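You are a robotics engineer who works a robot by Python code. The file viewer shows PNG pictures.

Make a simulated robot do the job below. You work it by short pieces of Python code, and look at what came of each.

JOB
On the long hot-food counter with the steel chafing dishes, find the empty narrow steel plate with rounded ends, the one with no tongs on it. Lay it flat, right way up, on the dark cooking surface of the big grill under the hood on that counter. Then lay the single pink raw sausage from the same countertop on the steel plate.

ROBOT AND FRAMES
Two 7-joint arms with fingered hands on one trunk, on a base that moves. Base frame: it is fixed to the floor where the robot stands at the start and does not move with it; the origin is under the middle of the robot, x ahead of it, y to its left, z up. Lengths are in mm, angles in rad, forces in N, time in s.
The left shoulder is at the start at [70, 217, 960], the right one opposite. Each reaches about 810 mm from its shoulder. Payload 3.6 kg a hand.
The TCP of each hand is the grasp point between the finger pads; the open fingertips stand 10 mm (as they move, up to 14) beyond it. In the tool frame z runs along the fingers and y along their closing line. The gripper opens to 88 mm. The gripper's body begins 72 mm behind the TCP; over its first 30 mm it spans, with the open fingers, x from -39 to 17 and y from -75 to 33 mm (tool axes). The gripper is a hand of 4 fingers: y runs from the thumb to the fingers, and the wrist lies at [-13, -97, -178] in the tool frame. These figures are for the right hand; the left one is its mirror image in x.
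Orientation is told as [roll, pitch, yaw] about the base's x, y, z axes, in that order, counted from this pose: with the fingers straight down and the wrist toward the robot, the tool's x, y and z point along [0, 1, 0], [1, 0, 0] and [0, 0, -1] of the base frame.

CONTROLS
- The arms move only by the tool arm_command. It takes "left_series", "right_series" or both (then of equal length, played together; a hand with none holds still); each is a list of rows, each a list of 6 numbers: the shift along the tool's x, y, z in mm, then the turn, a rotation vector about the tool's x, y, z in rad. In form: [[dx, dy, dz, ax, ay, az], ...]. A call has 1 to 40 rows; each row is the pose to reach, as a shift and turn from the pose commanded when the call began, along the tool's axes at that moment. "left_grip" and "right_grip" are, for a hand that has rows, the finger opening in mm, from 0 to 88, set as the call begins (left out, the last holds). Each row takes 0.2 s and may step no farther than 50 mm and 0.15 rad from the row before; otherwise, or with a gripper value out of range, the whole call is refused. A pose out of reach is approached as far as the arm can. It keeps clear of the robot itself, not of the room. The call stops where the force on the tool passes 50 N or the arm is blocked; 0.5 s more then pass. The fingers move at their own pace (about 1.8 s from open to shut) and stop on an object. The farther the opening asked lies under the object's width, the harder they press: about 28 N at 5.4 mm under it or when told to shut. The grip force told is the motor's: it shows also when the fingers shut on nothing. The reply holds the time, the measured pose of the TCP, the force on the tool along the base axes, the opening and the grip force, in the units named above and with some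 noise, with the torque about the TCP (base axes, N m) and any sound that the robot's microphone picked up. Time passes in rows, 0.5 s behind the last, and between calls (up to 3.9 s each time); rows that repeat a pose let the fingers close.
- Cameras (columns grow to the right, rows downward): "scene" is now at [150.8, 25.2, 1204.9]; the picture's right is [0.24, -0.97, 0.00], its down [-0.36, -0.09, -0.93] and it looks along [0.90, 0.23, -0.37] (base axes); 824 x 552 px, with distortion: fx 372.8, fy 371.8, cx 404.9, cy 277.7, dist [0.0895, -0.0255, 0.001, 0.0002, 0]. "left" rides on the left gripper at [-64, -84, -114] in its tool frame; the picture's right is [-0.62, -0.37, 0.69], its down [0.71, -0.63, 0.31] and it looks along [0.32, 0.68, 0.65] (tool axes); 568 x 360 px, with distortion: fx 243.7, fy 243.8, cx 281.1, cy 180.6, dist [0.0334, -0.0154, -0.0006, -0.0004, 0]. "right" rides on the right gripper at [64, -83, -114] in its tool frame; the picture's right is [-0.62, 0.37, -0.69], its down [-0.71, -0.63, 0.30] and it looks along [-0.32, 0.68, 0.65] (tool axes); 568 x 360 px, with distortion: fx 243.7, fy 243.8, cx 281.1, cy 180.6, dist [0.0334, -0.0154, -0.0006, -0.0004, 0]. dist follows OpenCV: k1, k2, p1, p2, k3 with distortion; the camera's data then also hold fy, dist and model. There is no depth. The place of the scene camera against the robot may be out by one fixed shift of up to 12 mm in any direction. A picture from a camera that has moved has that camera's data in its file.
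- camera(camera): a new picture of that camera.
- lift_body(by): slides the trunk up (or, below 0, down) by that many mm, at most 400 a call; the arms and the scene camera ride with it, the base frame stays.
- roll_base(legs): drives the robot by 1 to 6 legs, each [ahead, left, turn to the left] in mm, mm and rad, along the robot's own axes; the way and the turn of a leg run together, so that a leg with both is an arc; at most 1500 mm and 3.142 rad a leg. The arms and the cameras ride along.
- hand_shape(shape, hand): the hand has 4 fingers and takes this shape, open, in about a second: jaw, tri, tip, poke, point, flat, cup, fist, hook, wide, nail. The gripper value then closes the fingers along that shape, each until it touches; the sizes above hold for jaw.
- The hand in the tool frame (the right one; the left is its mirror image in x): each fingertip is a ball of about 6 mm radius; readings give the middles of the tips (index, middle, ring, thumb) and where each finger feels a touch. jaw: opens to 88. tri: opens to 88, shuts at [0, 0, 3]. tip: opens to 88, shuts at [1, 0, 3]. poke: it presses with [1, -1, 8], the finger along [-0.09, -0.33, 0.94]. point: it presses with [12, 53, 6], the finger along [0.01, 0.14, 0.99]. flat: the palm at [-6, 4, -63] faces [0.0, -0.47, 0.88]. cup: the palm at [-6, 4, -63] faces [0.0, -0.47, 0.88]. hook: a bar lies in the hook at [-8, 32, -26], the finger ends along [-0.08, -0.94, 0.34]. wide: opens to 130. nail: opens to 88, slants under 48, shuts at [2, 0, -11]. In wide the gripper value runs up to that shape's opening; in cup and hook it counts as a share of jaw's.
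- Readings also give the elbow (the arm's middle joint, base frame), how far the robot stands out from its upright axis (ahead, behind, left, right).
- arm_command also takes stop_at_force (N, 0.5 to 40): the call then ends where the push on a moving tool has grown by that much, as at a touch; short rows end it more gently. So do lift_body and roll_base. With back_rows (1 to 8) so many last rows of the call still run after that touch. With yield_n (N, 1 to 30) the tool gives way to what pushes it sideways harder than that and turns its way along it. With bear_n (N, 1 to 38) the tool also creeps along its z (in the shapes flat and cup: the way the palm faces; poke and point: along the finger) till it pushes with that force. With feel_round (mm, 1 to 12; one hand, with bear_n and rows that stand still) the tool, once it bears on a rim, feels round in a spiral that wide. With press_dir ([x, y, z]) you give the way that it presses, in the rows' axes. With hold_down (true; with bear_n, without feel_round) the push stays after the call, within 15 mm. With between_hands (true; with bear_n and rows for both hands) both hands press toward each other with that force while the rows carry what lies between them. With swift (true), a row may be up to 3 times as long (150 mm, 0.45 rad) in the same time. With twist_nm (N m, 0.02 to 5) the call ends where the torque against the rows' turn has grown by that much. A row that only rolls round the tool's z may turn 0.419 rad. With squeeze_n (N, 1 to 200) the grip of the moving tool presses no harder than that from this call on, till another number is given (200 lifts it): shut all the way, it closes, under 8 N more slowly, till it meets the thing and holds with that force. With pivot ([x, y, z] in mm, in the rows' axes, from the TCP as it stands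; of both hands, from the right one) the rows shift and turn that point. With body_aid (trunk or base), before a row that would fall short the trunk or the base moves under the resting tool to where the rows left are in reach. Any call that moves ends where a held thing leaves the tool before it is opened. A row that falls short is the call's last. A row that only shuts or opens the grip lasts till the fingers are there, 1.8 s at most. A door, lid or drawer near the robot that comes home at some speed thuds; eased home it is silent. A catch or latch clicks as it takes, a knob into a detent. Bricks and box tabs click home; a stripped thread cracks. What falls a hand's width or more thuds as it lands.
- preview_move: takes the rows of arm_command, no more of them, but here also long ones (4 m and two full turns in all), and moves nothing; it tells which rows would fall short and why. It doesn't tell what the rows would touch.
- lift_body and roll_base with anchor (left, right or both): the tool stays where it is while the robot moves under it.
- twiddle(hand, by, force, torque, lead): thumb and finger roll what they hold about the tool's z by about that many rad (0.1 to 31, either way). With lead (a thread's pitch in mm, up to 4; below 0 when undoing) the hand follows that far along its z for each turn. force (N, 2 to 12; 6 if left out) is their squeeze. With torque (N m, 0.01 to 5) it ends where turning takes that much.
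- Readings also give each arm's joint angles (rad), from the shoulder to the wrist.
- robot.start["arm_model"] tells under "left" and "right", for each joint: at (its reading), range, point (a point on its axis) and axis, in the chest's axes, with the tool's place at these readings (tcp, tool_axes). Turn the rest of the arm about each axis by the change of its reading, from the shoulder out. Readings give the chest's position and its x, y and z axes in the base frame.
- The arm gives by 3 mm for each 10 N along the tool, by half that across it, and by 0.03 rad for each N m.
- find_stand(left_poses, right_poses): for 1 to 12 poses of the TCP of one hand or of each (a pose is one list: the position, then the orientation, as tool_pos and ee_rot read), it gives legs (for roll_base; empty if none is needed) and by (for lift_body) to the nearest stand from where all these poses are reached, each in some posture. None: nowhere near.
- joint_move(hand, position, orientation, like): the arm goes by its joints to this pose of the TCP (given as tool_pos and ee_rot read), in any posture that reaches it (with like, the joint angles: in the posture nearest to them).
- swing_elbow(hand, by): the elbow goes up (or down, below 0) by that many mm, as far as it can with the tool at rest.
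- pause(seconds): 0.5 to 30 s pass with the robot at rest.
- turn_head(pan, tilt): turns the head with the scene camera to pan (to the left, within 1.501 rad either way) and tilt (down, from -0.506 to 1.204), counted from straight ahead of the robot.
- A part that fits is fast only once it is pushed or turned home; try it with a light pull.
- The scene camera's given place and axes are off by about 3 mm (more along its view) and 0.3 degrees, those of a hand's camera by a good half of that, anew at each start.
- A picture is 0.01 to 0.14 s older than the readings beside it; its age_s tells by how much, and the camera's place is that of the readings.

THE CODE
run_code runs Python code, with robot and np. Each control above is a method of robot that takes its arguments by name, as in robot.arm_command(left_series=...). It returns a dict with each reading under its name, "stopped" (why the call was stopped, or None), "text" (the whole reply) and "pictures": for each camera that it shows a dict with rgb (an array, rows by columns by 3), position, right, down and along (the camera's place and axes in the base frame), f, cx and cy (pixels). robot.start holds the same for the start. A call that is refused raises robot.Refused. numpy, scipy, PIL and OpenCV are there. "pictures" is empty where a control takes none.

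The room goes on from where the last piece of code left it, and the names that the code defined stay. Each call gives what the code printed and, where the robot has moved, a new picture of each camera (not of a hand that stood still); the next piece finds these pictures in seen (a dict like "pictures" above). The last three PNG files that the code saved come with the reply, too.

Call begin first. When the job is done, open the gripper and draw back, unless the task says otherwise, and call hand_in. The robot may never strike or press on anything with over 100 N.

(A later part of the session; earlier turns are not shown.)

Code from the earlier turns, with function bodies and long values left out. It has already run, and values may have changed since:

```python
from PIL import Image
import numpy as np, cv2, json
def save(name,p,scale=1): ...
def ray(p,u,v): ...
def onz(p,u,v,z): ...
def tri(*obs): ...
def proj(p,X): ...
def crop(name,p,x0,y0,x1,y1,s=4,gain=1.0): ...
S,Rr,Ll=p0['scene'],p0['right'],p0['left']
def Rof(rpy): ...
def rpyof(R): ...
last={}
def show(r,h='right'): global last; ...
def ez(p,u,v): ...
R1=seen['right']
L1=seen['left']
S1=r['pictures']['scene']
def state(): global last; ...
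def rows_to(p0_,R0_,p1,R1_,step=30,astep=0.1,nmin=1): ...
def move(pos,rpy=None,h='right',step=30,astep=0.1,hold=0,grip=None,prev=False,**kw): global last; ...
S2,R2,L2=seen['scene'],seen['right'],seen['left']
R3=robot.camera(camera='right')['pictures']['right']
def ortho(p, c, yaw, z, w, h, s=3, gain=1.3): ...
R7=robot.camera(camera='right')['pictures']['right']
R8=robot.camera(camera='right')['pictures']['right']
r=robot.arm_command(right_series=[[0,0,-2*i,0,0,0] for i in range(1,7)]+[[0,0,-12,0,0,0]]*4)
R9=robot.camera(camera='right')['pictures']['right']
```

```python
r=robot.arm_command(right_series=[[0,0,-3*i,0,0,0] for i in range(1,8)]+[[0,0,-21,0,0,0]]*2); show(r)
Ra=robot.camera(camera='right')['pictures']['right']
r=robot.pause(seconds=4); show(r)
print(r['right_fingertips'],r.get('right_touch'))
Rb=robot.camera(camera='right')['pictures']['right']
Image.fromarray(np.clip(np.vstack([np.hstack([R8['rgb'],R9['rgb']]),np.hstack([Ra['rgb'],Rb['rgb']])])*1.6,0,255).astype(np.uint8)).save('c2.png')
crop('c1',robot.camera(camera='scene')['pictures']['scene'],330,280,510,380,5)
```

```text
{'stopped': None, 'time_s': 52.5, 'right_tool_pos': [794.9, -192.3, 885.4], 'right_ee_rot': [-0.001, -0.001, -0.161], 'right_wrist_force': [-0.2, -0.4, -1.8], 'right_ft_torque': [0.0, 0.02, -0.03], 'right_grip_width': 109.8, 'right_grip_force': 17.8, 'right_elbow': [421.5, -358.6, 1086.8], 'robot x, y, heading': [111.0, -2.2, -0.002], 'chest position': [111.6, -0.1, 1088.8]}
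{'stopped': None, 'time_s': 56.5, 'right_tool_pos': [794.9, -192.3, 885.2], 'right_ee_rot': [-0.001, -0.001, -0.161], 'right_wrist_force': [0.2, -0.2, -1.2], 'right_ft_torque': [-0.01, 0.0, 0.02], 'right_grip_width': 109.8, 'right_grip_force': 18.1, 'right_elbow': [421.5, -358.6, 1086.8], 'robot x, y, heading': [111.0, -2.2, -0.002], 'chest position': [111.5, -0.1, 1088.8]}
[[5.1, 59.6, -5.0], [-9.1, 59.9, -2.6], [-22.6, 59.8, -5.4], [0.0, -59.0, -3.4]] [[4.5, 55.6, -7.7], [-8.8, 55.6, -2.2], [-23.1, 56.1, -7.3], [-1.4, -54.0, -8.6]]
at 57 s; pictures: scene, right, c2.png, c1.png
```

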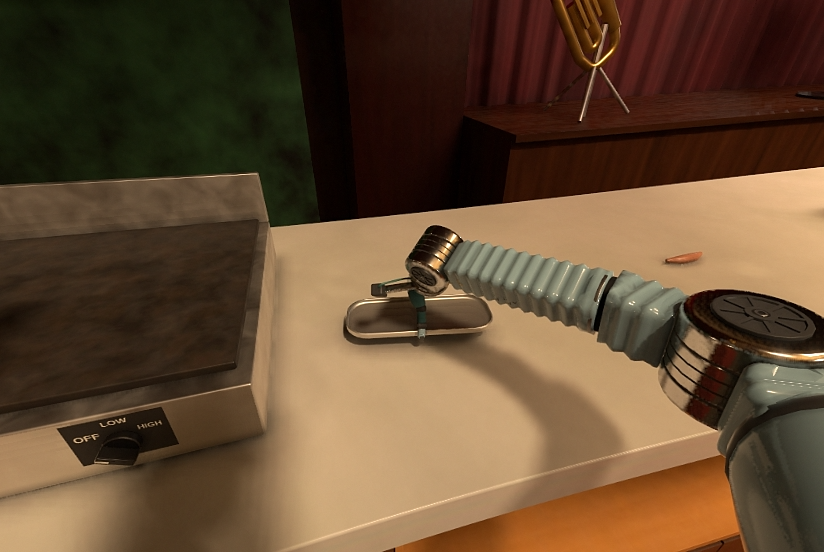

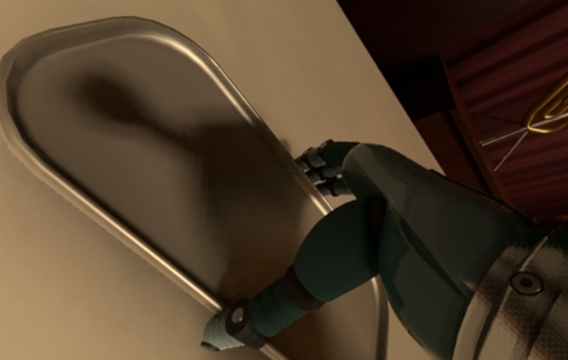

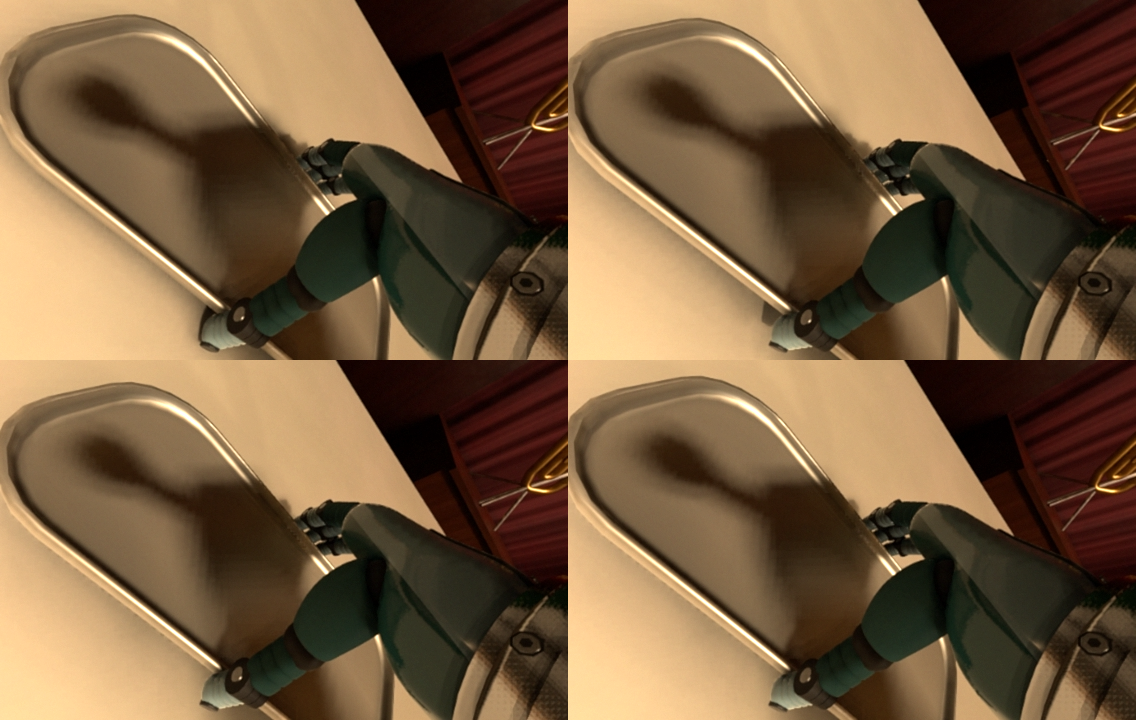

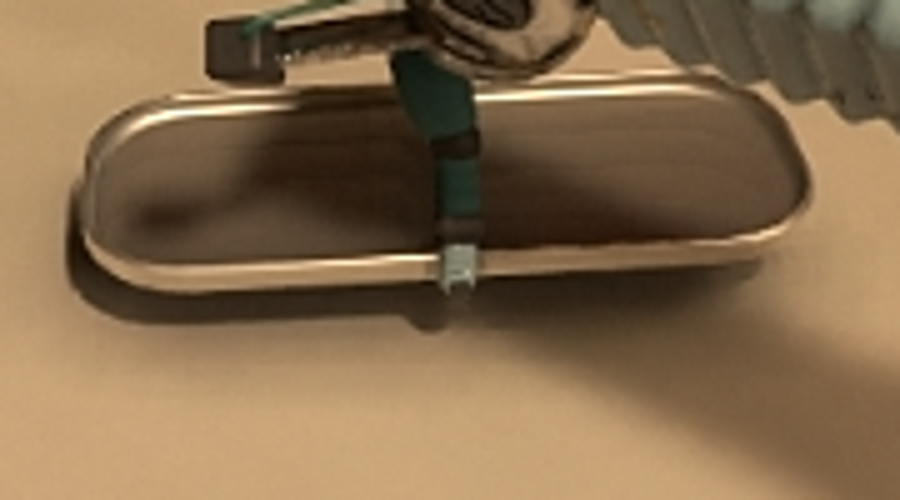

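```python
r=move([794,-193,1015],[0,0,0],step=8,hold=1)
print(r['right_fingertips'],r.get('right_touch'))
r=robot.turn_head(pan=0.1,tilt=0.55)
S3=robot.camera(camera='scene')['pictures']['scene']
print('cook corner',tri((S,439,299),(S1,208,279),(S2,236,364)), tri((R1,54,66),(R2,42,117),(L1,406,125),(L2,430,156)))
```

```text
{'stopped': 'stopped in row 17 (right hand): the held thing left the tool; the commanded pose is now the measured one', 'time_s': 60.2, 'right_tool_pos': [794.1, -193.4, 998.1], 'right_ee_rot': [0.001, -0.002, -0.021], 'right_wrist_force': [0.5, 0.8, 0.5], 'right_ft_torque': [0.01, 0.03, -0.02], 'right_grip_width': 94.2, 'right_grip_force': 2.8, 'right_elbow': [419.8, -362.0, 1126.0], 'robot x, y, heading': [111.0, -2.2, -0.002], 'chest position': [111.5, -0.1, 1088.8]}
[[5.7, 55.1, -1.5], [-8.9, 51.6, 2.3], [-22.5, 51.9, -0.9], [0.1, -51.7, 0.4]] None
cook corner (array([669.9, 100.7, 959.8]), [1.2, 1.7, 0.8]) (array([663.9,  92.4, 960. ]), [2.2, 3.6, 2.9, 2.6])
at 62 s; pictures: scene, right
```

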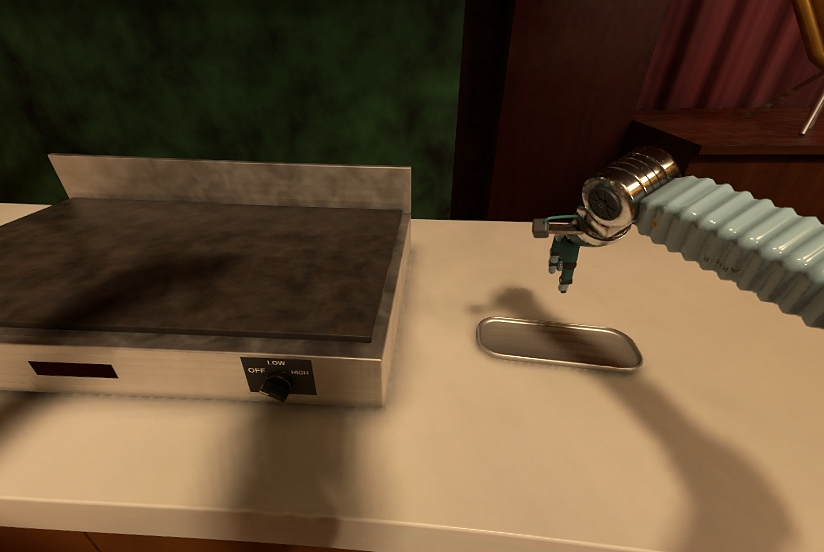

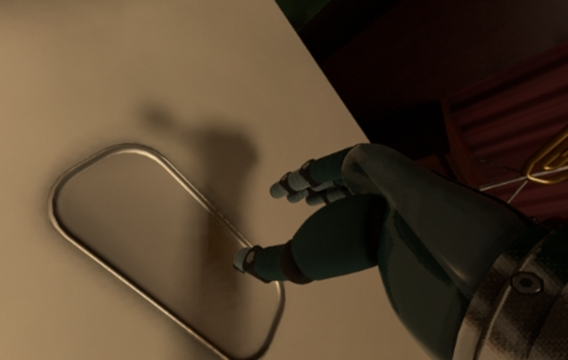

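```python
print(last['text'][-700:])
r=state(); show(r); print(r['right_fingertips'])
Rc=robot.camera(camera='right')['pictures']['right']
c=[794,-196]
ims=[ortho(p,c,-0.163,861,330,200,2) for p in [R3,Rc]]
Image.fromarray(np.hstack(ims)).save('c1.png')
crop('c2',S3,465,300,655,385,6)
```

```text
_grip_force: 2.8
right_shape: wide
right_fingertips: [[5.7, 55.1, -1.5], [-8.9, 51.6, 2.3], [-22.5, 51.9, -0.9], [0.1, -51.7, 0.4]]
right_joint angles: [1.714, 0.646, -1.532, 1.239, -1.888, 1.201, -2.475]
right_elbow: [419.8, -362.0, 1126.0]
right joints allow a turn about the tool's z of: [1.222, -0.349]
trunk travel left (down, up): [-579.0, 361.0]
robot x, y, heading: [111.0, -2.2, -0.002]
stands out: [748.0, 320.0, 450.0, 427.0]
chest position: [111.5, -0.1, 1088.8]
chest axes: [[1.0, -0.0001, -0.0002], [0.0001, 1.0, 0.0], [0.0002, 0.0, 1.0]]
head pan, tilt: [-0.25, 0.548]
heard: thud
stopped in row 17 (right hand): the held thing left the tool; the commanded pose is now the measured one
{'stopped': None, 'time_s': 63.0, 'right_tool_pos': [793.9, -193.5, 998.1], 'right_ee_rot': [0.001, -0.002, -0.021], 'right_wrist_force': [-0.5, -0.1, 1.1], 'right_ft_torque': [-0.01, 0.04, -0.01], 'right_grip_width': 89.0, 'right_grip_force': 0.0, 'right_elbow': [419.8, -362.0, 1126.0], 'robot x, y, heading': [111.0, -2.2, -0.002], 'chest position': [111.4, -0.1, 1088.8]}
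[[5.1, 50.1, 1.3], [-9.3, 50.5, 3.2], [-23.5, 51.0, -0.9], [-0.6, -52.3, 0.5]]
at 63 s; pictures: scene, right, c1.png, c2.png
```

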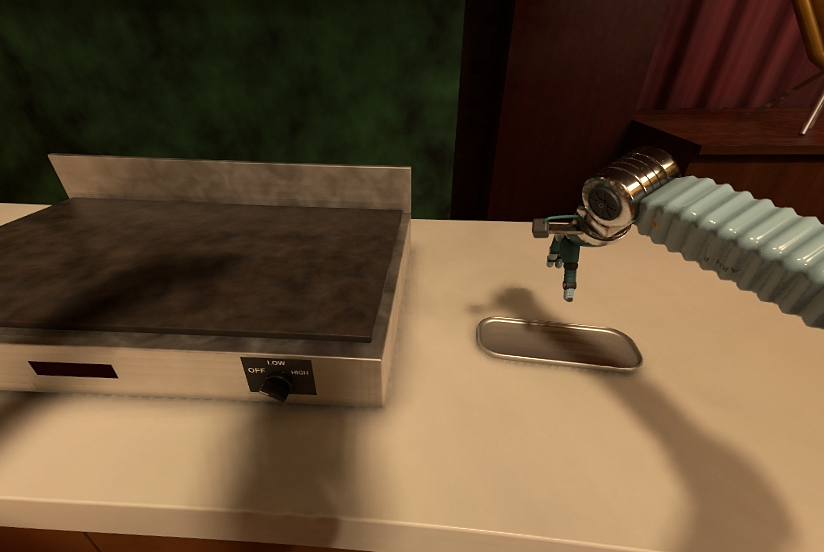

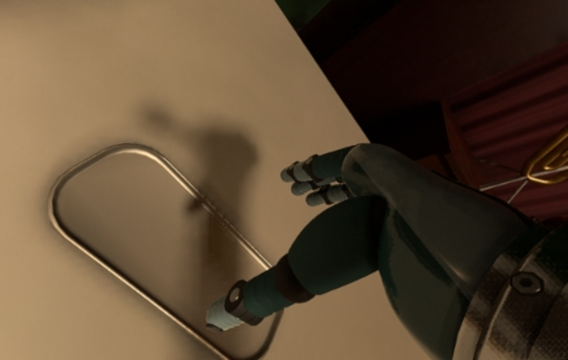

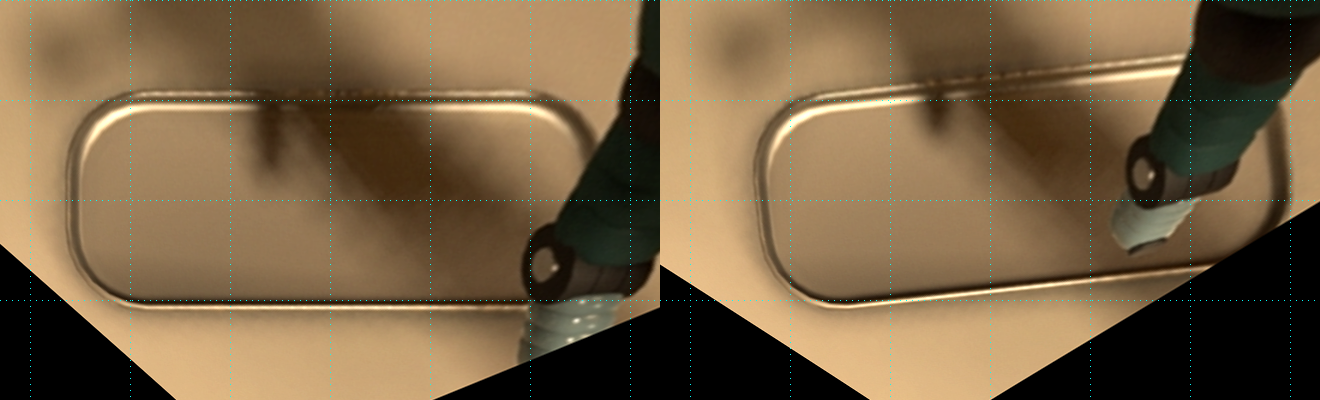

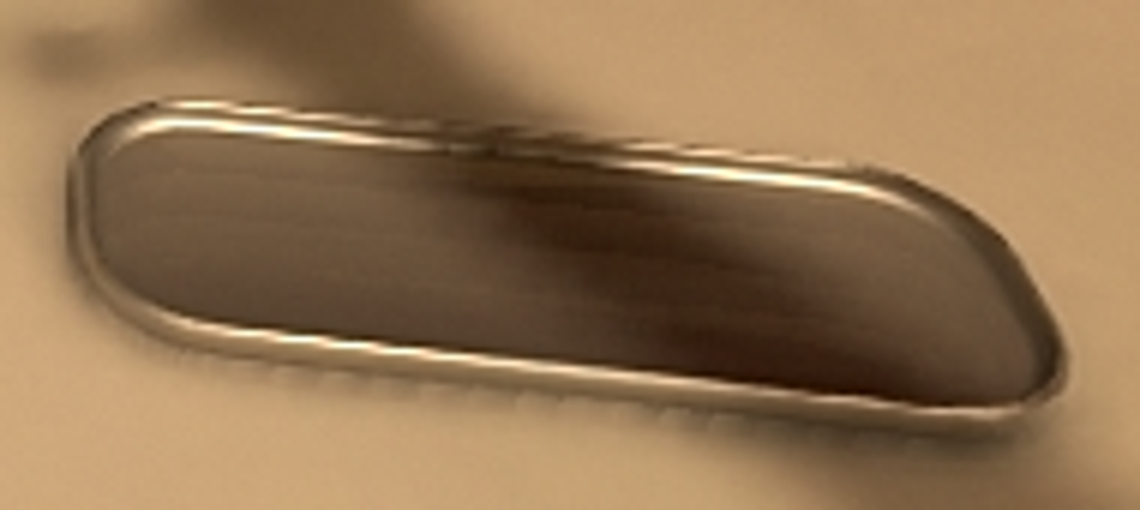

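```python
r=robot.arm_command(right_series=[[0]*6]*4,right_grip=122); show(r)
move([800,-208.5,880],[0,0,-0.063],step=15,hold=2)
Rd=robot.camera(camera='right')['pictures']['right']
c=[800,-213]
ims=[ortho(p,c,-0.063,861,330,160,3) for p in [Rc,Rd]]
Image.fromarray(np.vstack(ims)).save('c1.png')
```

```text
{'stopped': None, 'time_s': 64.7, 'right_tool_pos': [793.9, -193.5, 998.1], 'right_ee_rot': [0.001, -0.002, -0.021], 'right_wrist_force': [0.6, 0.2, 0.4], 'right_ft_torque': [0.02, -0.03, -0.02], 'right_grip_width': 121.6, 'right_grip_force': 0.0, 'right_elbow': [419.8, -362.0, 1126.0], 'robot x, y, heading': [111.0, -2.2, -0.002], 'chest position': [111.3, -0.1, 1088.8]}
{'stopped': None, 'time_s': 66.8, 'right_tool_pos': [799.1, -209.8, 878.7], 'right_ee_rot': [0.0, 0.0, -0.061], 'right_wrist_force': [-0.7, 0.3, 0.3], 'right_ft_torque': [0.01, -0.01, 0.0], 'right_grip_width': 121.6, 'right_grip_force': 0.0, 'right_elbow': [413.9, -365.9, 1079.3], 'robot x, y, heading': [111.0, -2.2, -0.002], 'chest position': [111.2, -0.0, 1088.8]}
at 67 s; pictures: scene, right, c1.png
```

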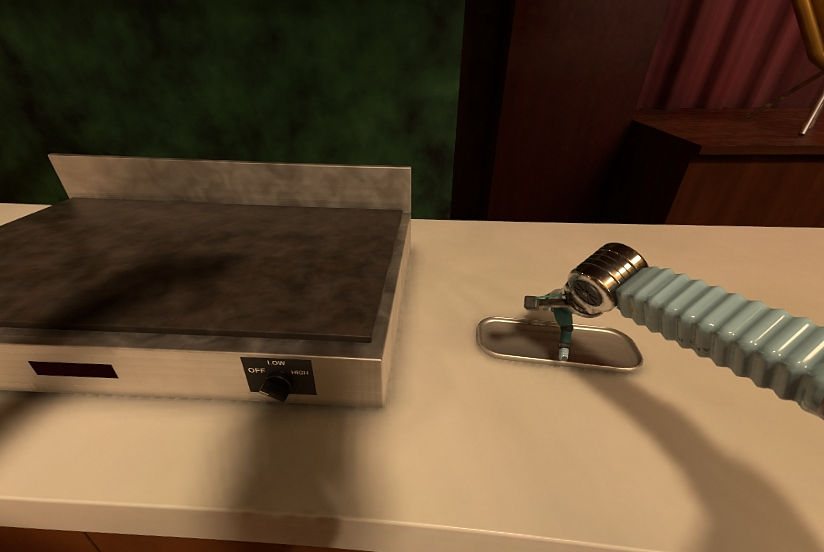

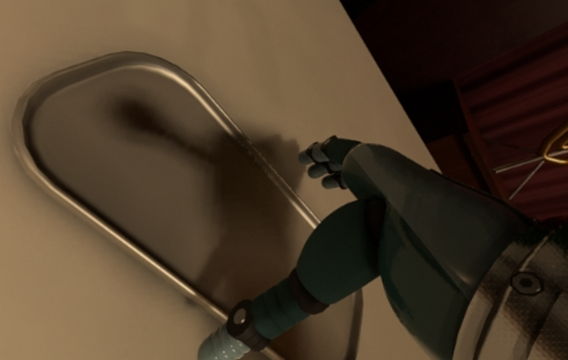

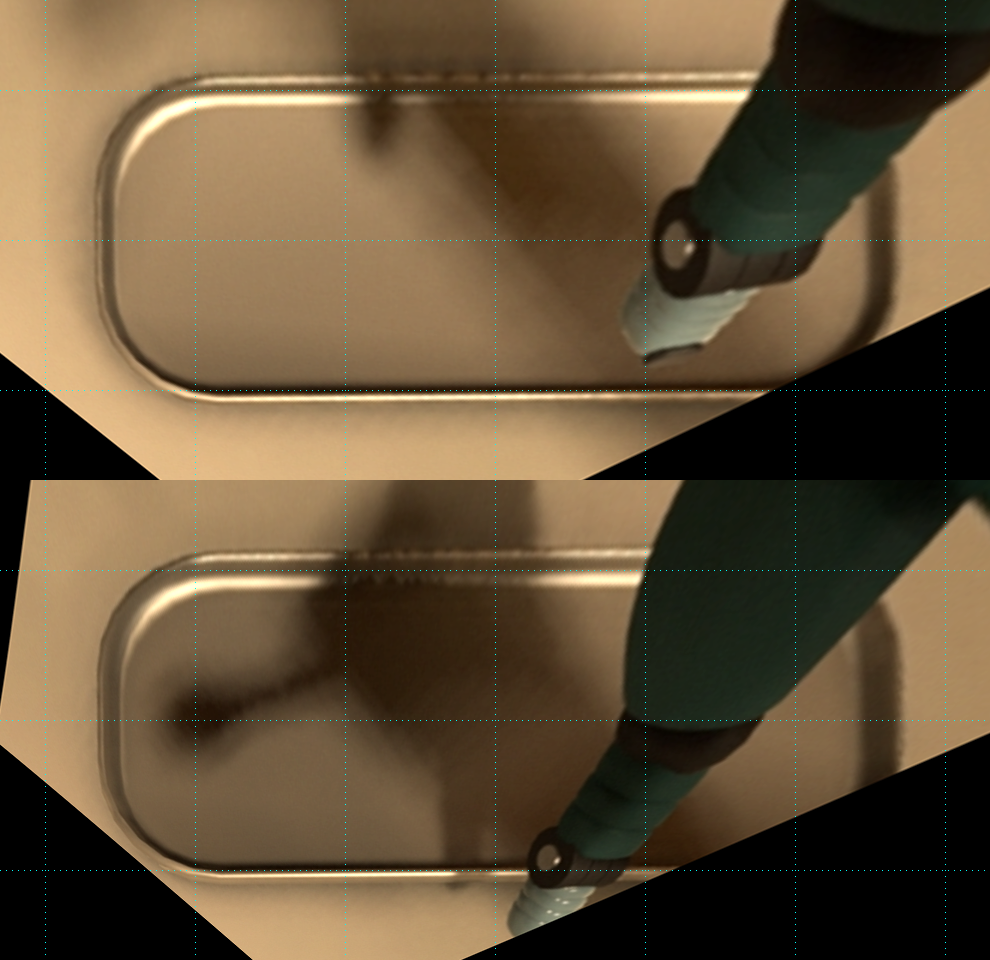

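```python
def touch(r): print('  w',r['right_grip_width'],'F',r['right_grip_force'],'tips',[t[1:] for t in r['right_fingertips']],'touch',[t and t[1:] for t in (r.get('right_touch') or [])])
move([801,-210.5,860],[0,0,-0.056],step=8,hold=1,grip=118)
r=move([801,-210.5,840],[0,0,-0.056],step=1,stop_at_force=3); touch(r)
r=robot.arm_command(right_series=[[0,0,-1,0,0,0]]*10,right_grip=90,squeeze_n=7); show(r); touch(r)
r=robot.pause(seconds=1); show(r); touch(r)
E=[robot.camera(camera='right')['pictures']['right']]
r=robot.arm_command(right_series=[[0,0,-1*i,0,0,0] for i in range(1,10)]); show(r); touch(r)
for i in range(5):
    E.append(robot.camera(camera='right')['pictures']['right'])
    r=robot.pause(seconds=4); touch(r)
show(r)
def sheet(E,name='c2',g=1.6):
    a=[e['rgb'][:,:420] for e in E]
    while len(a)%3: a.append(a[0]*0)
    Image.fromarray(np.clip(np.vstack([np.hstack(a[i:i+3]) for i in range(0,len(a),3)])*g,0,255).astype(np.uint8)).save(name+'.png')
sheet(E)
```

```text
{'stopped': None, 'time_s': 68.0, 'right_tool_pos': [801.8, -209.2, 860.3], 'right_ee_rot': [0.0, 0.0, -0.061], 'right_wrist_force': [-0.5, 0.7, 0.2], 'right_ft_torque': [-0.03, 0.01, 0.0], 'right_grip_width': 119.2, 'right_grip_force': 0.0, 'right_elbow': [419.6, -363.3, 1070.0], 'robot x, y, heading': [111.0, -2.2, -0.002], 'chest position': [111.2, -0.0, 1088.8]}
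{'stopped': "stopped in row 16 (right hand): the force on the tool changed by as much as was asked; the commanded pose now lies on the row's line, as far along as the tool got", 'time_s': 71.7, 'right_tool_pos': [801.0, -210.5, 849.1], 'right_ee_rot': [0.001, -0.003, -0.052], 'right_wrist_force': [1.2, -0.2, 1.9], 'right_ft_torque': [0.02, -0.08, 0.03], 'right_grip_width': 119.3, 'right_grip_force': 0.1, 'right_elbow': [416.7, -363.1, 1067.1], 'robot x, y, heading': [111.0, -2.2, -0.002], 'chest position': [111.2, -0.0, 1088.7]}
  w 119.3 F 0.1 tips [[64.8, -7.0], [66.4, -6.0], [65.9, -8.7], [-66.4, -7.7]] touch [[56.8, -12.6], [69.7, -0.7], None, None]
{'stopped': None, 'time_s': 73.8, 'right_tool_pos': [801.4, -209.7, 851.2], 'right_ee_rot': [0.004, -0.013, -0.053], 'right_wrist_force': [0.9, -0.2, 3.6], 'right_ft_torque': [-0.05, -0.23, -0.04], 'right_grip_width': 111.3, 'right_grip_force': 6.8, 'right_elbow': [416.7, -362.5, 1069.0], 'robot x, y, heading': [111.0, -2.2, -0.002], 'chest position': [110.1, -1.0, 1089.9]}
  w 111.3 F 6.8 tips [[61.6, -4.6], [61.7, -3.5], [60.5, -5.2], [-60.2, -4.8]] touch [[56.6, -10.8], [63.2, 2.3], [55.8, -9.0], [-53.4, -10.3]]
{'stopped': None, 'time_s': 74.8, 'right_tool_pos': [801.4, -209.8, 851.2], 'right_ee_rot': [0.003, -0.01, -0.054], 'right_wrist_force': [0.6, -0.6, 3.8], 'right_ft_torque': [-0.03, -0.29, -0.04], 'right_grip_width': 110.8, 'right_grip_force': 6.8, 'right_elbow': [416.7, -362.5, 1069.0], 'robot x, y, heading': [111.0, -2.2, -0.002], 'chest position': [110.1, -1.0, 1089.9]}
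  w 110.8 F 6.8 tips [[61.6, -4.6], [60.9, -4.0], [60.5, -5.2], [-60.2, -4.8]] touch [[57.6, -10.2], [62.7, 0.9], [56.6, -8.7], [-53.9, -10.1]]
{'stopped': None, 'time_s': 77.1, 'right_tool_pos': [800.7, -210.7, 860.3], 'right_ee_rot': [0.002, -0.001, -0.054], 'right_wrist_force': [0.5, 0.2, -2.0], 'right_ft_torque': [-0.01, -0.01, 0.0], 'right_grip_width': 109.0, 'right_grip_force': 6.5, 'right_elbow': [417.2, -367.9, 1068.9], 'robot x, y, heading': [111.0, -2.2, -0.002], 'chest position': [111.3, -0.3, 1089.0]}
  w 109.0 F 6.5 tips [[61.0, -4.7], [59.9, -1.6], [60.1, -5.2], [-60.7, -4.3]] touch [[55.9, -8.2], [56.1, -1.4], [55.8, -8.2], [-54.4, -8.9]]
  w 109.0 F 6.7 tips [[62.2, -5.7], [59.2, -3.0], [60.0, -4.2], [-60.5, -3.6]] touch [[55.9, -8.0], [55.9, -3.2], [55.1, -7.7], [-54.2, -9.7]]
  w 109.2 F 6.7 tips [[62.2, -5.7], [59.2, -3.0], [60.0, -4.2], [-60.0, -4.7]] touch [[56.4, -8.6], [55.9, -2.7], [55.5, -7.7], [-54.2, -10.2]]
  w 109.1 F 7.2 tips [[61.7, -5.5], [59.2, -3.0], [59.7, -4.0], [-60.0, -4.7]] touch [[56.2, -7.4], [55.1, -2.4], [55.6, -8.0], [-53.6, -10.5]]
  w 109.1 F 6.8 tips [[61.7, -5.5], [59.2, -3.0], [59.7, -4.0], [-60.0, -4.7]] touch [[56.8, -7.2], [55.9, -3.7], [55.5, -8.2], [-54.0, -11.1]]
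  w 109.1 F 7.0 tips [[61.7, -5.5], [59.2, -3.0], [59.7, -4.0], [-60.0, -4.7]] touch [[55.8, -8.2], [55.3, -2.3], [56.0, -7.7], [-53.8, -9.9]]
{'stopped': None, 'time_s': 97.1, 'right_tool_pos': [801.4, -210.4, 859.4], 'right_ee_rot': [0.002, -0.001, -0.054], 'right_wrist_force': [0.4, -0.9, -1.8], 'right_ft_torque': [-0.02, 0.03, 0.01], 'right_grip_width': 109.1, 'right_grip_force': 7.0, 'right_elbow': [417.2, -367.9, 1068.9], 'robot x, y, heading': [111.0, -2.2, -0.002], 'chest position': [111.3, -0.2, 1089.0]}
at 97 s; pictures: scene, right, c2.png
```

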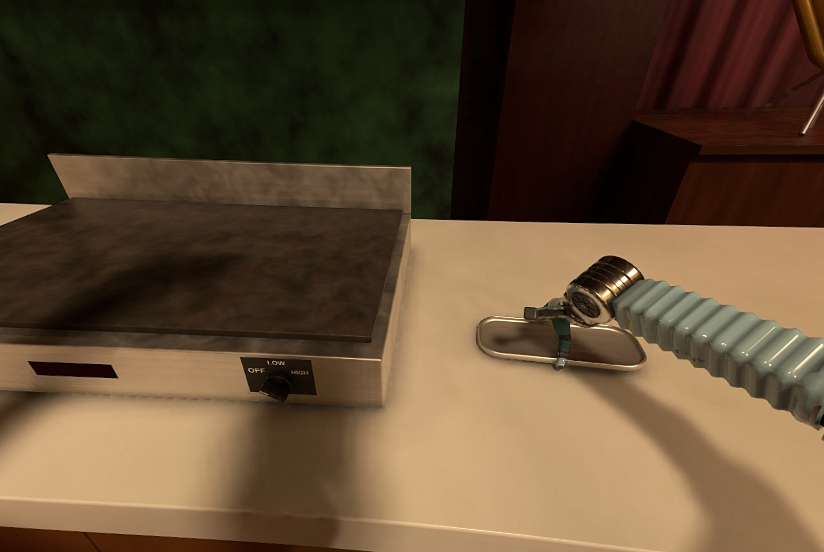

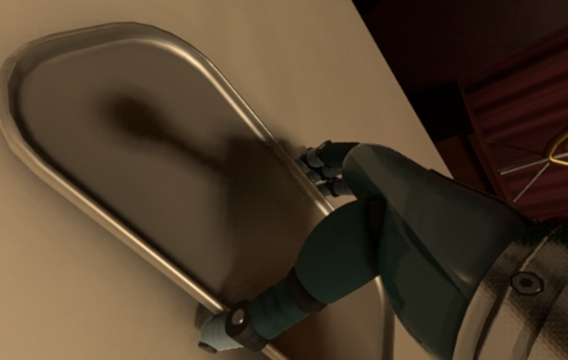

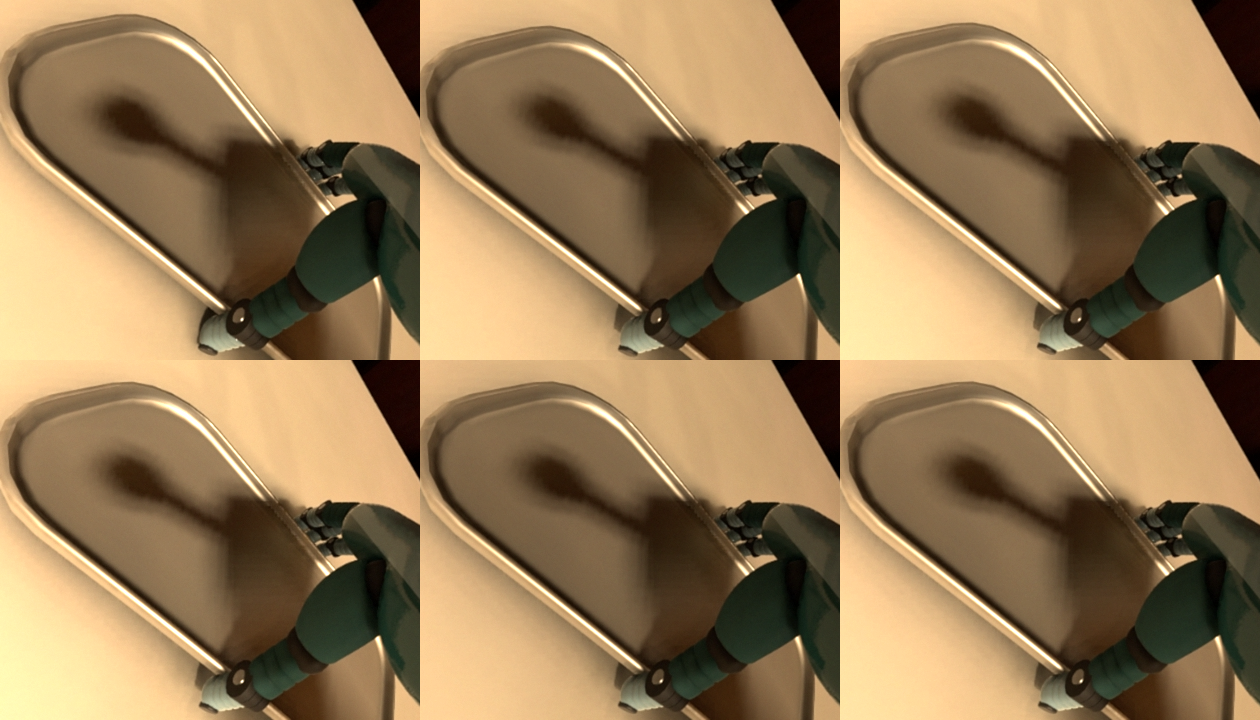

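```python
E=[robot.camera(camera='right')['pictures']['right']]
r=robot.arm_command(right_series=[[0,0,-2*i,0,0,0] for i in range(1,5)]); touch(r)
for k in range(5):
    N=20
    rows=[[float(15*np.sin(2*np.pi*i/N)),0,float(-8*(1-np.cos(4*np.pi*i/N))),0,0,float(0.04*np.sin(2*np.pi*i/N))] for i in range(1,N+1)]
    r=robot.arm_command(right_series=rows); touch(r)
    E.append(robot.camera(camera='right')['pictures']['right'])
    if r['stopped']: print(r['stopped']); break
show(r); sheet(E)
```

```text
w 109.1 F 7.3 tips [[61.7, -5.5], [59.2, -3.0], [59.7, -4.0], [-60.0, -4.7]] touch [[55.5, -7.7], [56.4, -2.7], [55.8, -8.4], [-53.0, -10.0]]
  w 109.1 F 7.4 tips [[61.7, -5.5], [59.2, -3.0], [59.7, -4.0], [-60.0, -4.7]] touch [[56.0, -8.5], [55.6, -4.2], [56.7, -7.1], [-53.6, -10.2]]
  w 109.1 F 6.7 tips [[61.7, -5.5], [59.2, -3.0], [59.7, -4.0], [-60.0, -4.7]] touch [[56.8, -7.9], [56.4, -3.9], [56.5, -7.1], [-54.1, -10.2]]
  w 109.1 F 6.9 tips [[61.7, -5.5], [59.2, -3.0], [59.5, -5.1], [-60.0, -4.7]] touch [[55.6, -7.8], [56.1, -2.6], [56.3, -6.8], [-53.7, -10.0]]
  w 109.1 F 7.4 tips [[61.7, -5.5], [59.2, -3.0], [59.5, -5.1], [-60.0, -4.7]] touch [[55.3, -8.9], [55.6, -3.5], [55.8, -7.5], [-54.3, -10.7]]
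  w 109.1 F 7.3 tips [[61.7, -5.5], [59.2, -3.0], [59.5, -5.1], [-60.0, -4.7]] touch [[56.0, -7.4], [56.2, -2.7], [56.9, -6.1], [-53.9, -10.0]]
{'stopped': None, 'time_s': 119.8, 'right_tool_pos': [802.6, -209.3, 865.4], 'right_ee_rot': [0.001, 0.001, -0.057], 'right_wrist_force': [0.8, 0.8, -0.4], 'right_ft_torque': [0.03, 0.02, -0.01], 'right_grip_width': 109.1, 'right_grip_force': 7.3, 'right_elbow': [416.2, -365.7, 1073.0], 'robot x, y, heading': [111.0, -2.3, -0.002], 'chest position': [111.3, -0.1, 1089.0]}
at 120 s; pictures: scene, right, c2.png
```

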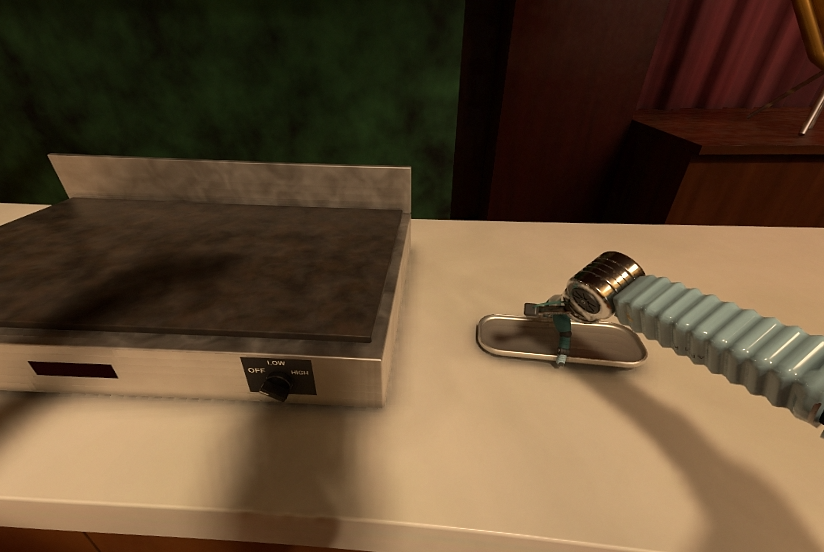

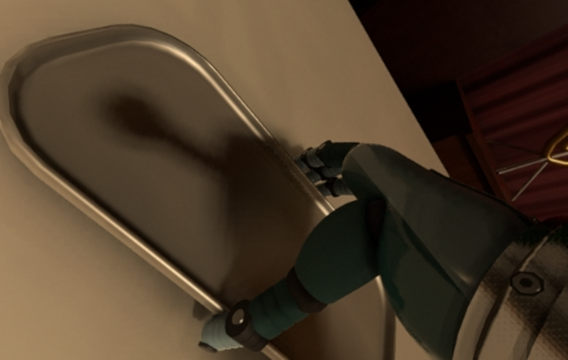

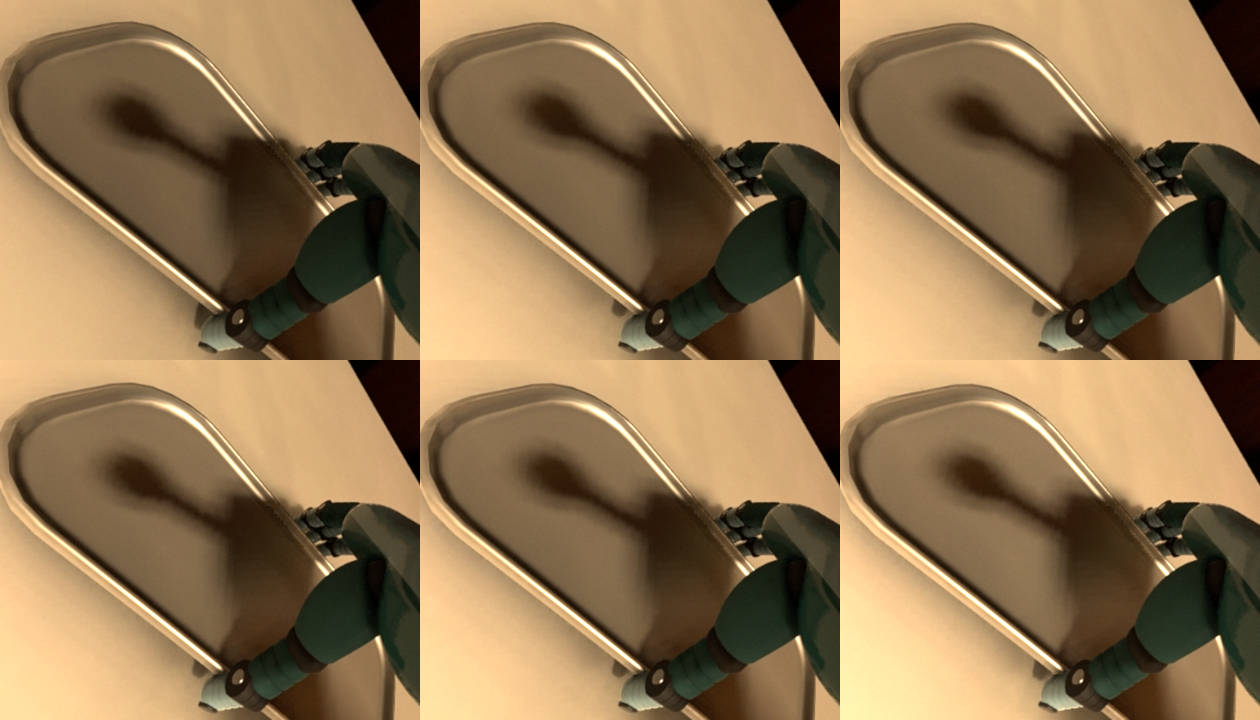

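```python
E=[seen['right']]
r=robot.roll_base(legs=[[0,80,0]]); show(r); touch(r)
E.append(robot.camera(camera='right')['pictures']['right'])
sheet(E)
p=np.array(r['right_tool_pos'])
print(robot.preview_move(right_series=[[0,0,-130,0,0,0]])['text'])
```

```text
{'stopped': None, 'time_s': 122.0, 'right_tool_pos': [800.7, -128.1, 866.0], 'right_ee_rot': [0.002, 0.0, -0.054], 'right_wrist_force': [0.0, 0.1, -1.3], 'right_ft_torque': [0.02, 0.02, 0.01], 'right_grip_width': 109.1, 'right_grip_force': 6.8, 'right_elbow': [417.3, -284.5, 1068.6], 'robot x, y, heading': [113.5, 78.6, 0.002], 'chest position': [111.4, 80.3, 1089.0]}
  w 109.1 F 6.8 tips [[61.7, -5.5], [59.2, -3.0], [59.5, -5.1], [-60.0, -4.7]] touch [[56.1, -7.1], [55.6, -2.3], [56.1, -6.8], [-53.9, -9.4]]
every row is in reach
right fingertips at the last pose, as now bent (base frame): [[863.0, -127.0, 1001.0], [861.0, -141.0, 999.0], [860.0, -155.0, 1001.0], [742.0, -124.0, 1001.0]]
at 122 s; pictures: scene, right, left, c2.png
```

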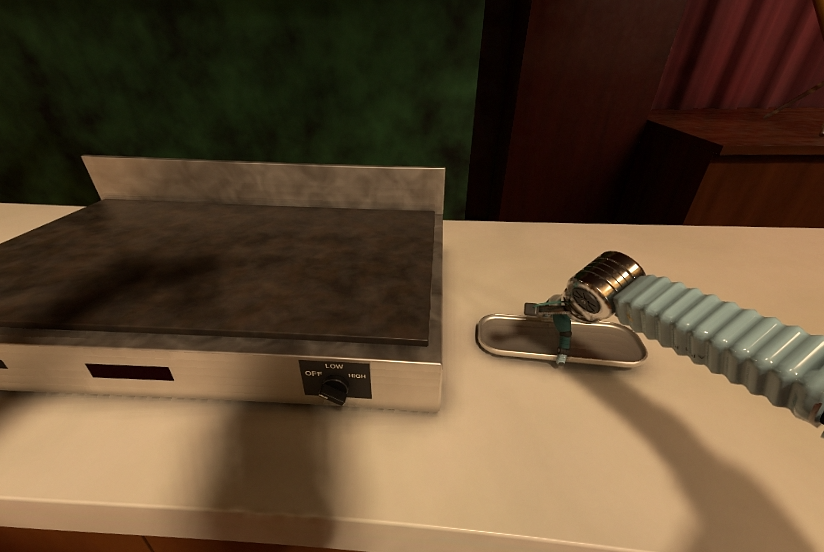

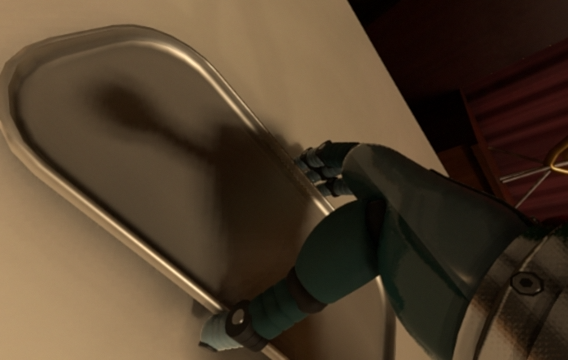

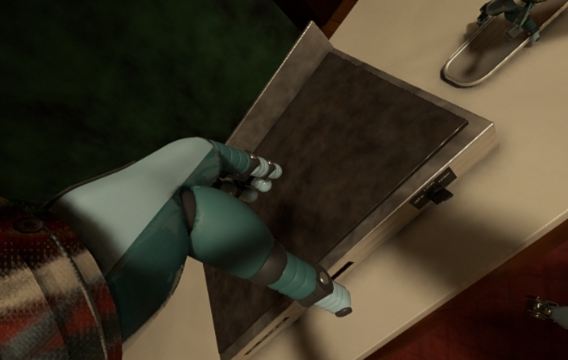

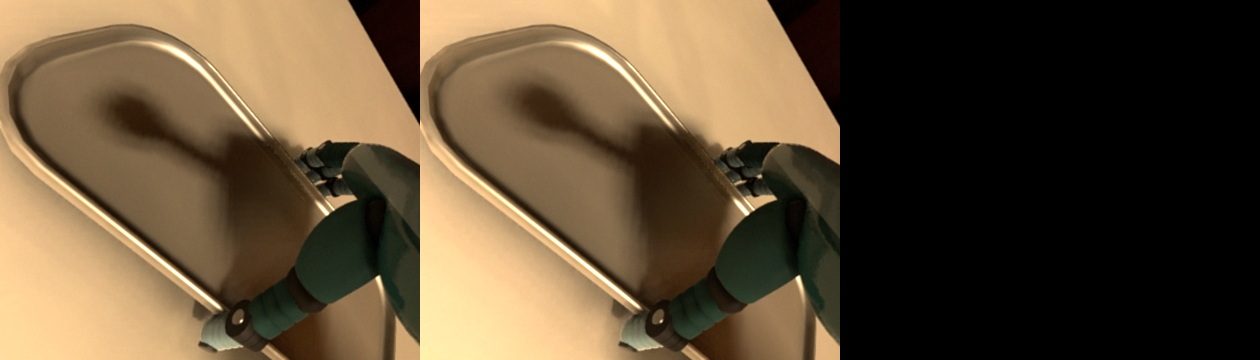

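```python
p=np.array(last['right_tool_pos'])
r=move([p[0],p[1],845],[0,0,-0.054],step=1,stop_at_force=3); touch(r)
r=robot.arm_command(right_series=[[0,0,0,0,0,0]]*4,right_grip=117); show(r); touch(r)
p=np.array(last['right_tool_pos'])
r=move([p[0],p[1],844],[0,0,-0.054],step=0.7,stop_at_force=3); touch(r)
r=robot.arm_command(right_series=[[0,0,-0.5,0,0,0]]*10,right_grip=90,squeeze_n=7); show(r); touch(r)
r=robot.pause(seconds=1); show(r); touch(r)
r=robot.arm_command(right_series=[[0,0,-1.5*i,0,0,0] for i in range(1,11)]); show(r); touch(r)
r=robot.pause(seconds=1);touch(r)
E.append(robot.camera(camera='right')['pictures']['right']); sheet(E)
```

```text
{'stopped': "stopped in row 16 (right hand): the force on the tool changed by as much as was asked; the commanded pose now lies on the row's line, as far along as the tool got", 'time_s': 125.8, 'right_tool_pos': [801.4, -128.6, 853.3], 'right_ee_rot': [0.003, -0.002, -0.055], 'right_wrist_force': [-1.0, -1.3, 0.7], 'right_ft_torque': [0.01, -0.08, -0.02], 'right_grip_width': 109.3, 'right_grip_force': 7.1, 'right_elbow': [416.5, -280.5, 1062.7], 'robot x, y, heading': [113.5, 78.4, 0.002], 'chest position': [111.5, 80.1, 1088.9]}
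  w 109.3 F 7.1 tips [[62.1, -5.6], [59.2, -3.0], [60.1, -4.6], [-60.0, -4.7]] touch [[55.8, -8.0], [55.9, -2.8], [55.8, -7.7], [-54.5, -8.3]]
{'stopped': None, 'time_s': 127.5, 'right_tool_pos': [801.3, -128.6, 853.4], 'right_ee_rot': [0.002, 0.001, -0.054], 'right_wrist_force': [0.1, 0.2, -0.3], 'right_ft_torque': [0.02, 0.01, -0.02], 'right_grip_width': 120.1, 'right_grip_force': 0.1, 'right_elbow': [416.5, -280.5, 1062.7], 'robot x, y, heading': [113.5, 78.4, 0.002], 'chest position': [111.7, 80.1, 1089.0]}
  w 120.1 F 0.1 tips [[63.9, -7.1], [64.7, -5.9], [64.6, -9.5], [-65.0, -7.9]] touch []
{'stopped': "stopped in row 10 (right hand): the force on the tool changed by as much as was asked; the commanded pose now lies on the row's line, as far along as the tool got", 'time_s': 130.0, 'right_tool_pos': [803.3, -127.7, 851.0], 'right_ee_rot': [0.002, -0.008, -0.054], 'right_wrist_force': [0.2, 0.7, 2.9], 'right_ft_torque': [-0.03, -0.08, 0.01], 'right_grip_width': 115.1, 'right_grip_force': 6.8, 'right_elbow': [420.3, -282.8, 1066.9], 'robot x, y, heading': [113.5, 78.4, 0.002], 'chest position': [111.6, 80.2, 1088.9]}
  w 115.1 F 6.8 tips [[61.9, -6.0], [62.5, -4.7], [60.4, -6.7], [-61.9, -6.1]] touch [[57.9, -10.9], [66.2, 1.2], None, [-55.5, -9.2]]
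{'stopped': None, 'time_s': 132.2, 'right_tool_pos': [802.5, -126.1, 851.4], 'right_ee_rot': [-0.001, -0.007, -0.054], 'right_wrist_force': [1.3, 0.1, 1.9], 'right_ft_torque': [-0.03, -0.22, -0.02], 'right_grip_width': 112.0, 'right_grip_force': 6.5, 'right_elbow': [417.0, -279.7, 1063.8], 'robot x, y, heading': [113.5, 78.4, 0.002], 'chest position': [111.4, 80.2, 1089.0]}
  w 112.0 F 6.5 tips [[61.0, -5.4], [62.4, -3.5], [60.4, -6.7], [-60.8, -4.0]] touch [[55.4, -9.6], [62.9, 1.1], [55.9, -9.3], [-53.5, -10.0]]
{'stopped': None, 'time_s': 133.2, 'right_tool_pos': [802.4, -126.5, 851.6], 'right_ee_rot': [0.0, -0.008, -0.052], 'right_wrist_force': [1.2, 0.7, 3.3], 'right_ft_torque': [-0.02, -0.19, 0.04], 'right_grip_width': 111.5, 'right_grip_force': 6.7, 'right_elbow': [417.9, -281.5, 1063.8], 'robot x, y, heading': [113.5, 78.4, 0.002], 'chest position': [111.5, 80.3, 1089.0]}
  w 111.5 F 6.7 tips [[61.0, -5.4], [61.0, -3.7], [58.7, -5.4], [-61.6, -5.0]] touch [[54.9, -9.9], [63.7, 2.2], [55.4, -8.0], [-55.4, -10.3]]
{'stopped': None, 'time_s': 135.6, 'right_tool_pos': [803.4, -126.9, 864.5], 'right_ee_rot': [-0.001, 0.0, -0.056], 'right_wrist_force': [0.1, -0.8, -1.1], 'right_ft_torque': [0.01, 0.02, 0.0], 'right_grip_width': 107.9, 'right_grip_force': 7.2, 'right_elbow': [417.3, -281.5, 1070.1], 'robot x, y, heading': [113.5, 78.4, 0.002], 'chest position': [111.8, 80.1, 1089.0]}
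  w 107.9 F 7.2 tips [[59.3, -3.3], [59.1, -2.2], [58.3, -3.7], [-59.9, -3.6]] touch [[55.2, -8.2], [54.8, -1.9], [54.7, -5.1], [-56.3, -3.6]]
  w 106.2 F 6.9 tips [[59.1, -3.1], [57.9, -2.0], [56.6, -2.6], [-61.2, -4.1]] touch [[54.0, -7.3], [54.1, -2.0], [54.0, -5.1], [-55.9, -2.4]]
at 137 s; pictures: scene, c2.png
```

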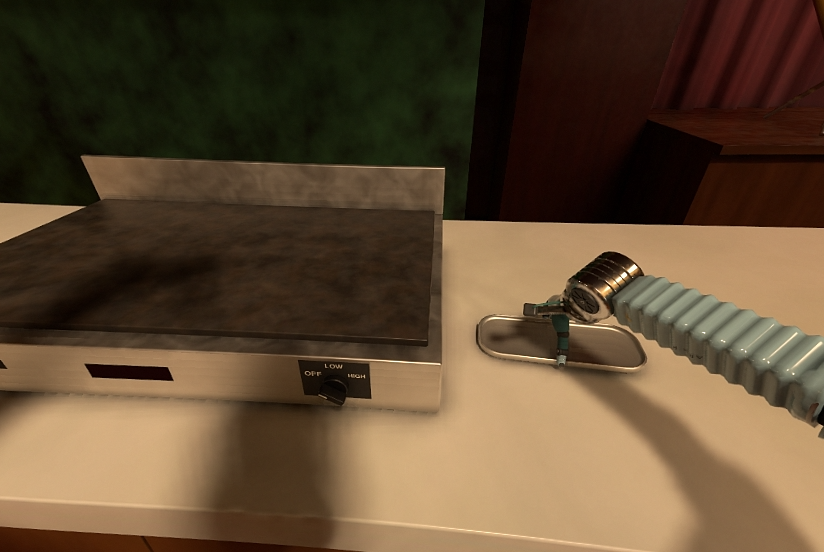

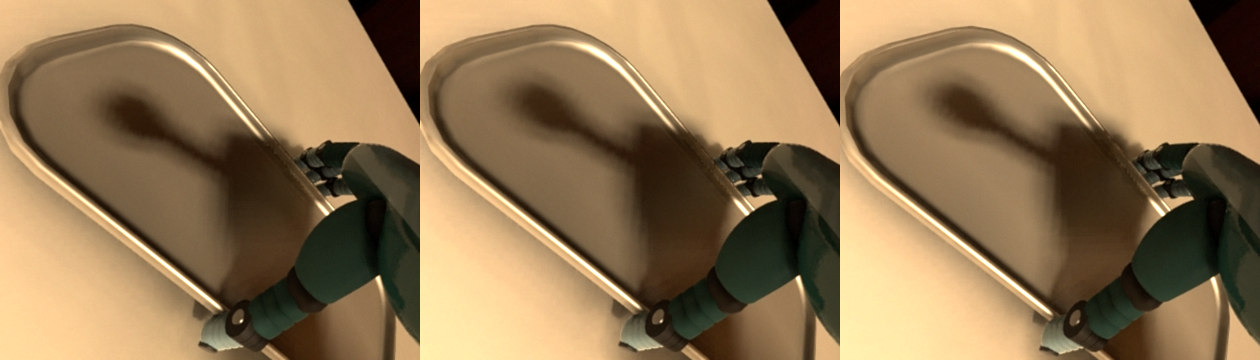

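```python
p=np.array(last['right_tool_pos'])
r=move([p[0],p[1],852.5],[0,0,-0.054],step=1.5,hold=2); touch(r)
r=robot.arm_command(right_series=[[0,0,0,0,0,0]]*5,right_grip=127); show(r); touch(r)
move([p[0],p[1],880],[0,0,-0.054],step=8,hold=2)
Rd=robot.camera(camera='right')['pictures']['right']
c=[802,-131]
Image.fromarray(ortho(Rd,c,-0.054,861,330,160,3)).save('c1.png')
```

```text
{'stopped': None, 'time_s': 138.8, 'right_tool_pos': [802.0, -127.8, 864.4], 'right_ee_rot': [0.003, -0.003, -0.056], 'right_wrist_force': [-0.4, -0.9, 15.0], 'right_ft_torque': [0.0, 0.36, -0.01], 'right_grip_width': 99.1, 'right_grip_force': 7.0, 'right_elbow': [418.3, -280.2, 1068.2], 'robot x, y, heading': [113.5, 78.4, 0.002], 'chest position': [109.7, 81.3, 1091.1]}
  w 99.1 F 7.0 tips [[52.3, -1.4], [54.0, 0.1], [52.4, -2.3], [-53.0, -1.2]] touch [[52.4, 3.9], [52.4, 4.0], None, [-57.3, 4.0]]
{'stopped': None, 'time_s': 141.3, 'right_tool_pos': [804.0, -127.9, 864.1], 'right_ee_rot': [0.003, -0.003, -0.056], 'right_wrist_force': [0.0, 0.9, -1.4], 'right_ft_torque': [-0.01, 0.02, 0.02], 'right_grip_width': 126.6, 'right_grip_force': 0.1, 'right_elbow': [420.5, -281.8, 1070.3], 'robot x, y, heading': [113.5, 78.4, 0.002], 'chest position': [111.4, 81.0, 1089.6]}
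  w 126.6 F 0.1 tips [[68.8, -11.3], [69.9, -10.4], [70.8, -13.0], [-68.6, -12.8]] touch []
{'stopped': None, 'time_s': 142.4, 'right_tool_pos': [801.2, -126.1, 868.2], 'right_ee_rot': [-0.002, 0.003, -0.049], 'right_wrist_force': [-0.3, 0.0, -1.1], 'right_ft_torque': [-0.04, 0.02, 0.01], 'right_grip_width': 126.6, 'right_grip_force': 0.1, 'right_elbow': [418.6, -283.2, 1071.7], 'robot x, y, heading': [113.5, 78.4, 0.002], 'chest position': [111.5, 80.7, 1089.6]}
at 142 s; pictures: scene, right, c1.png
```

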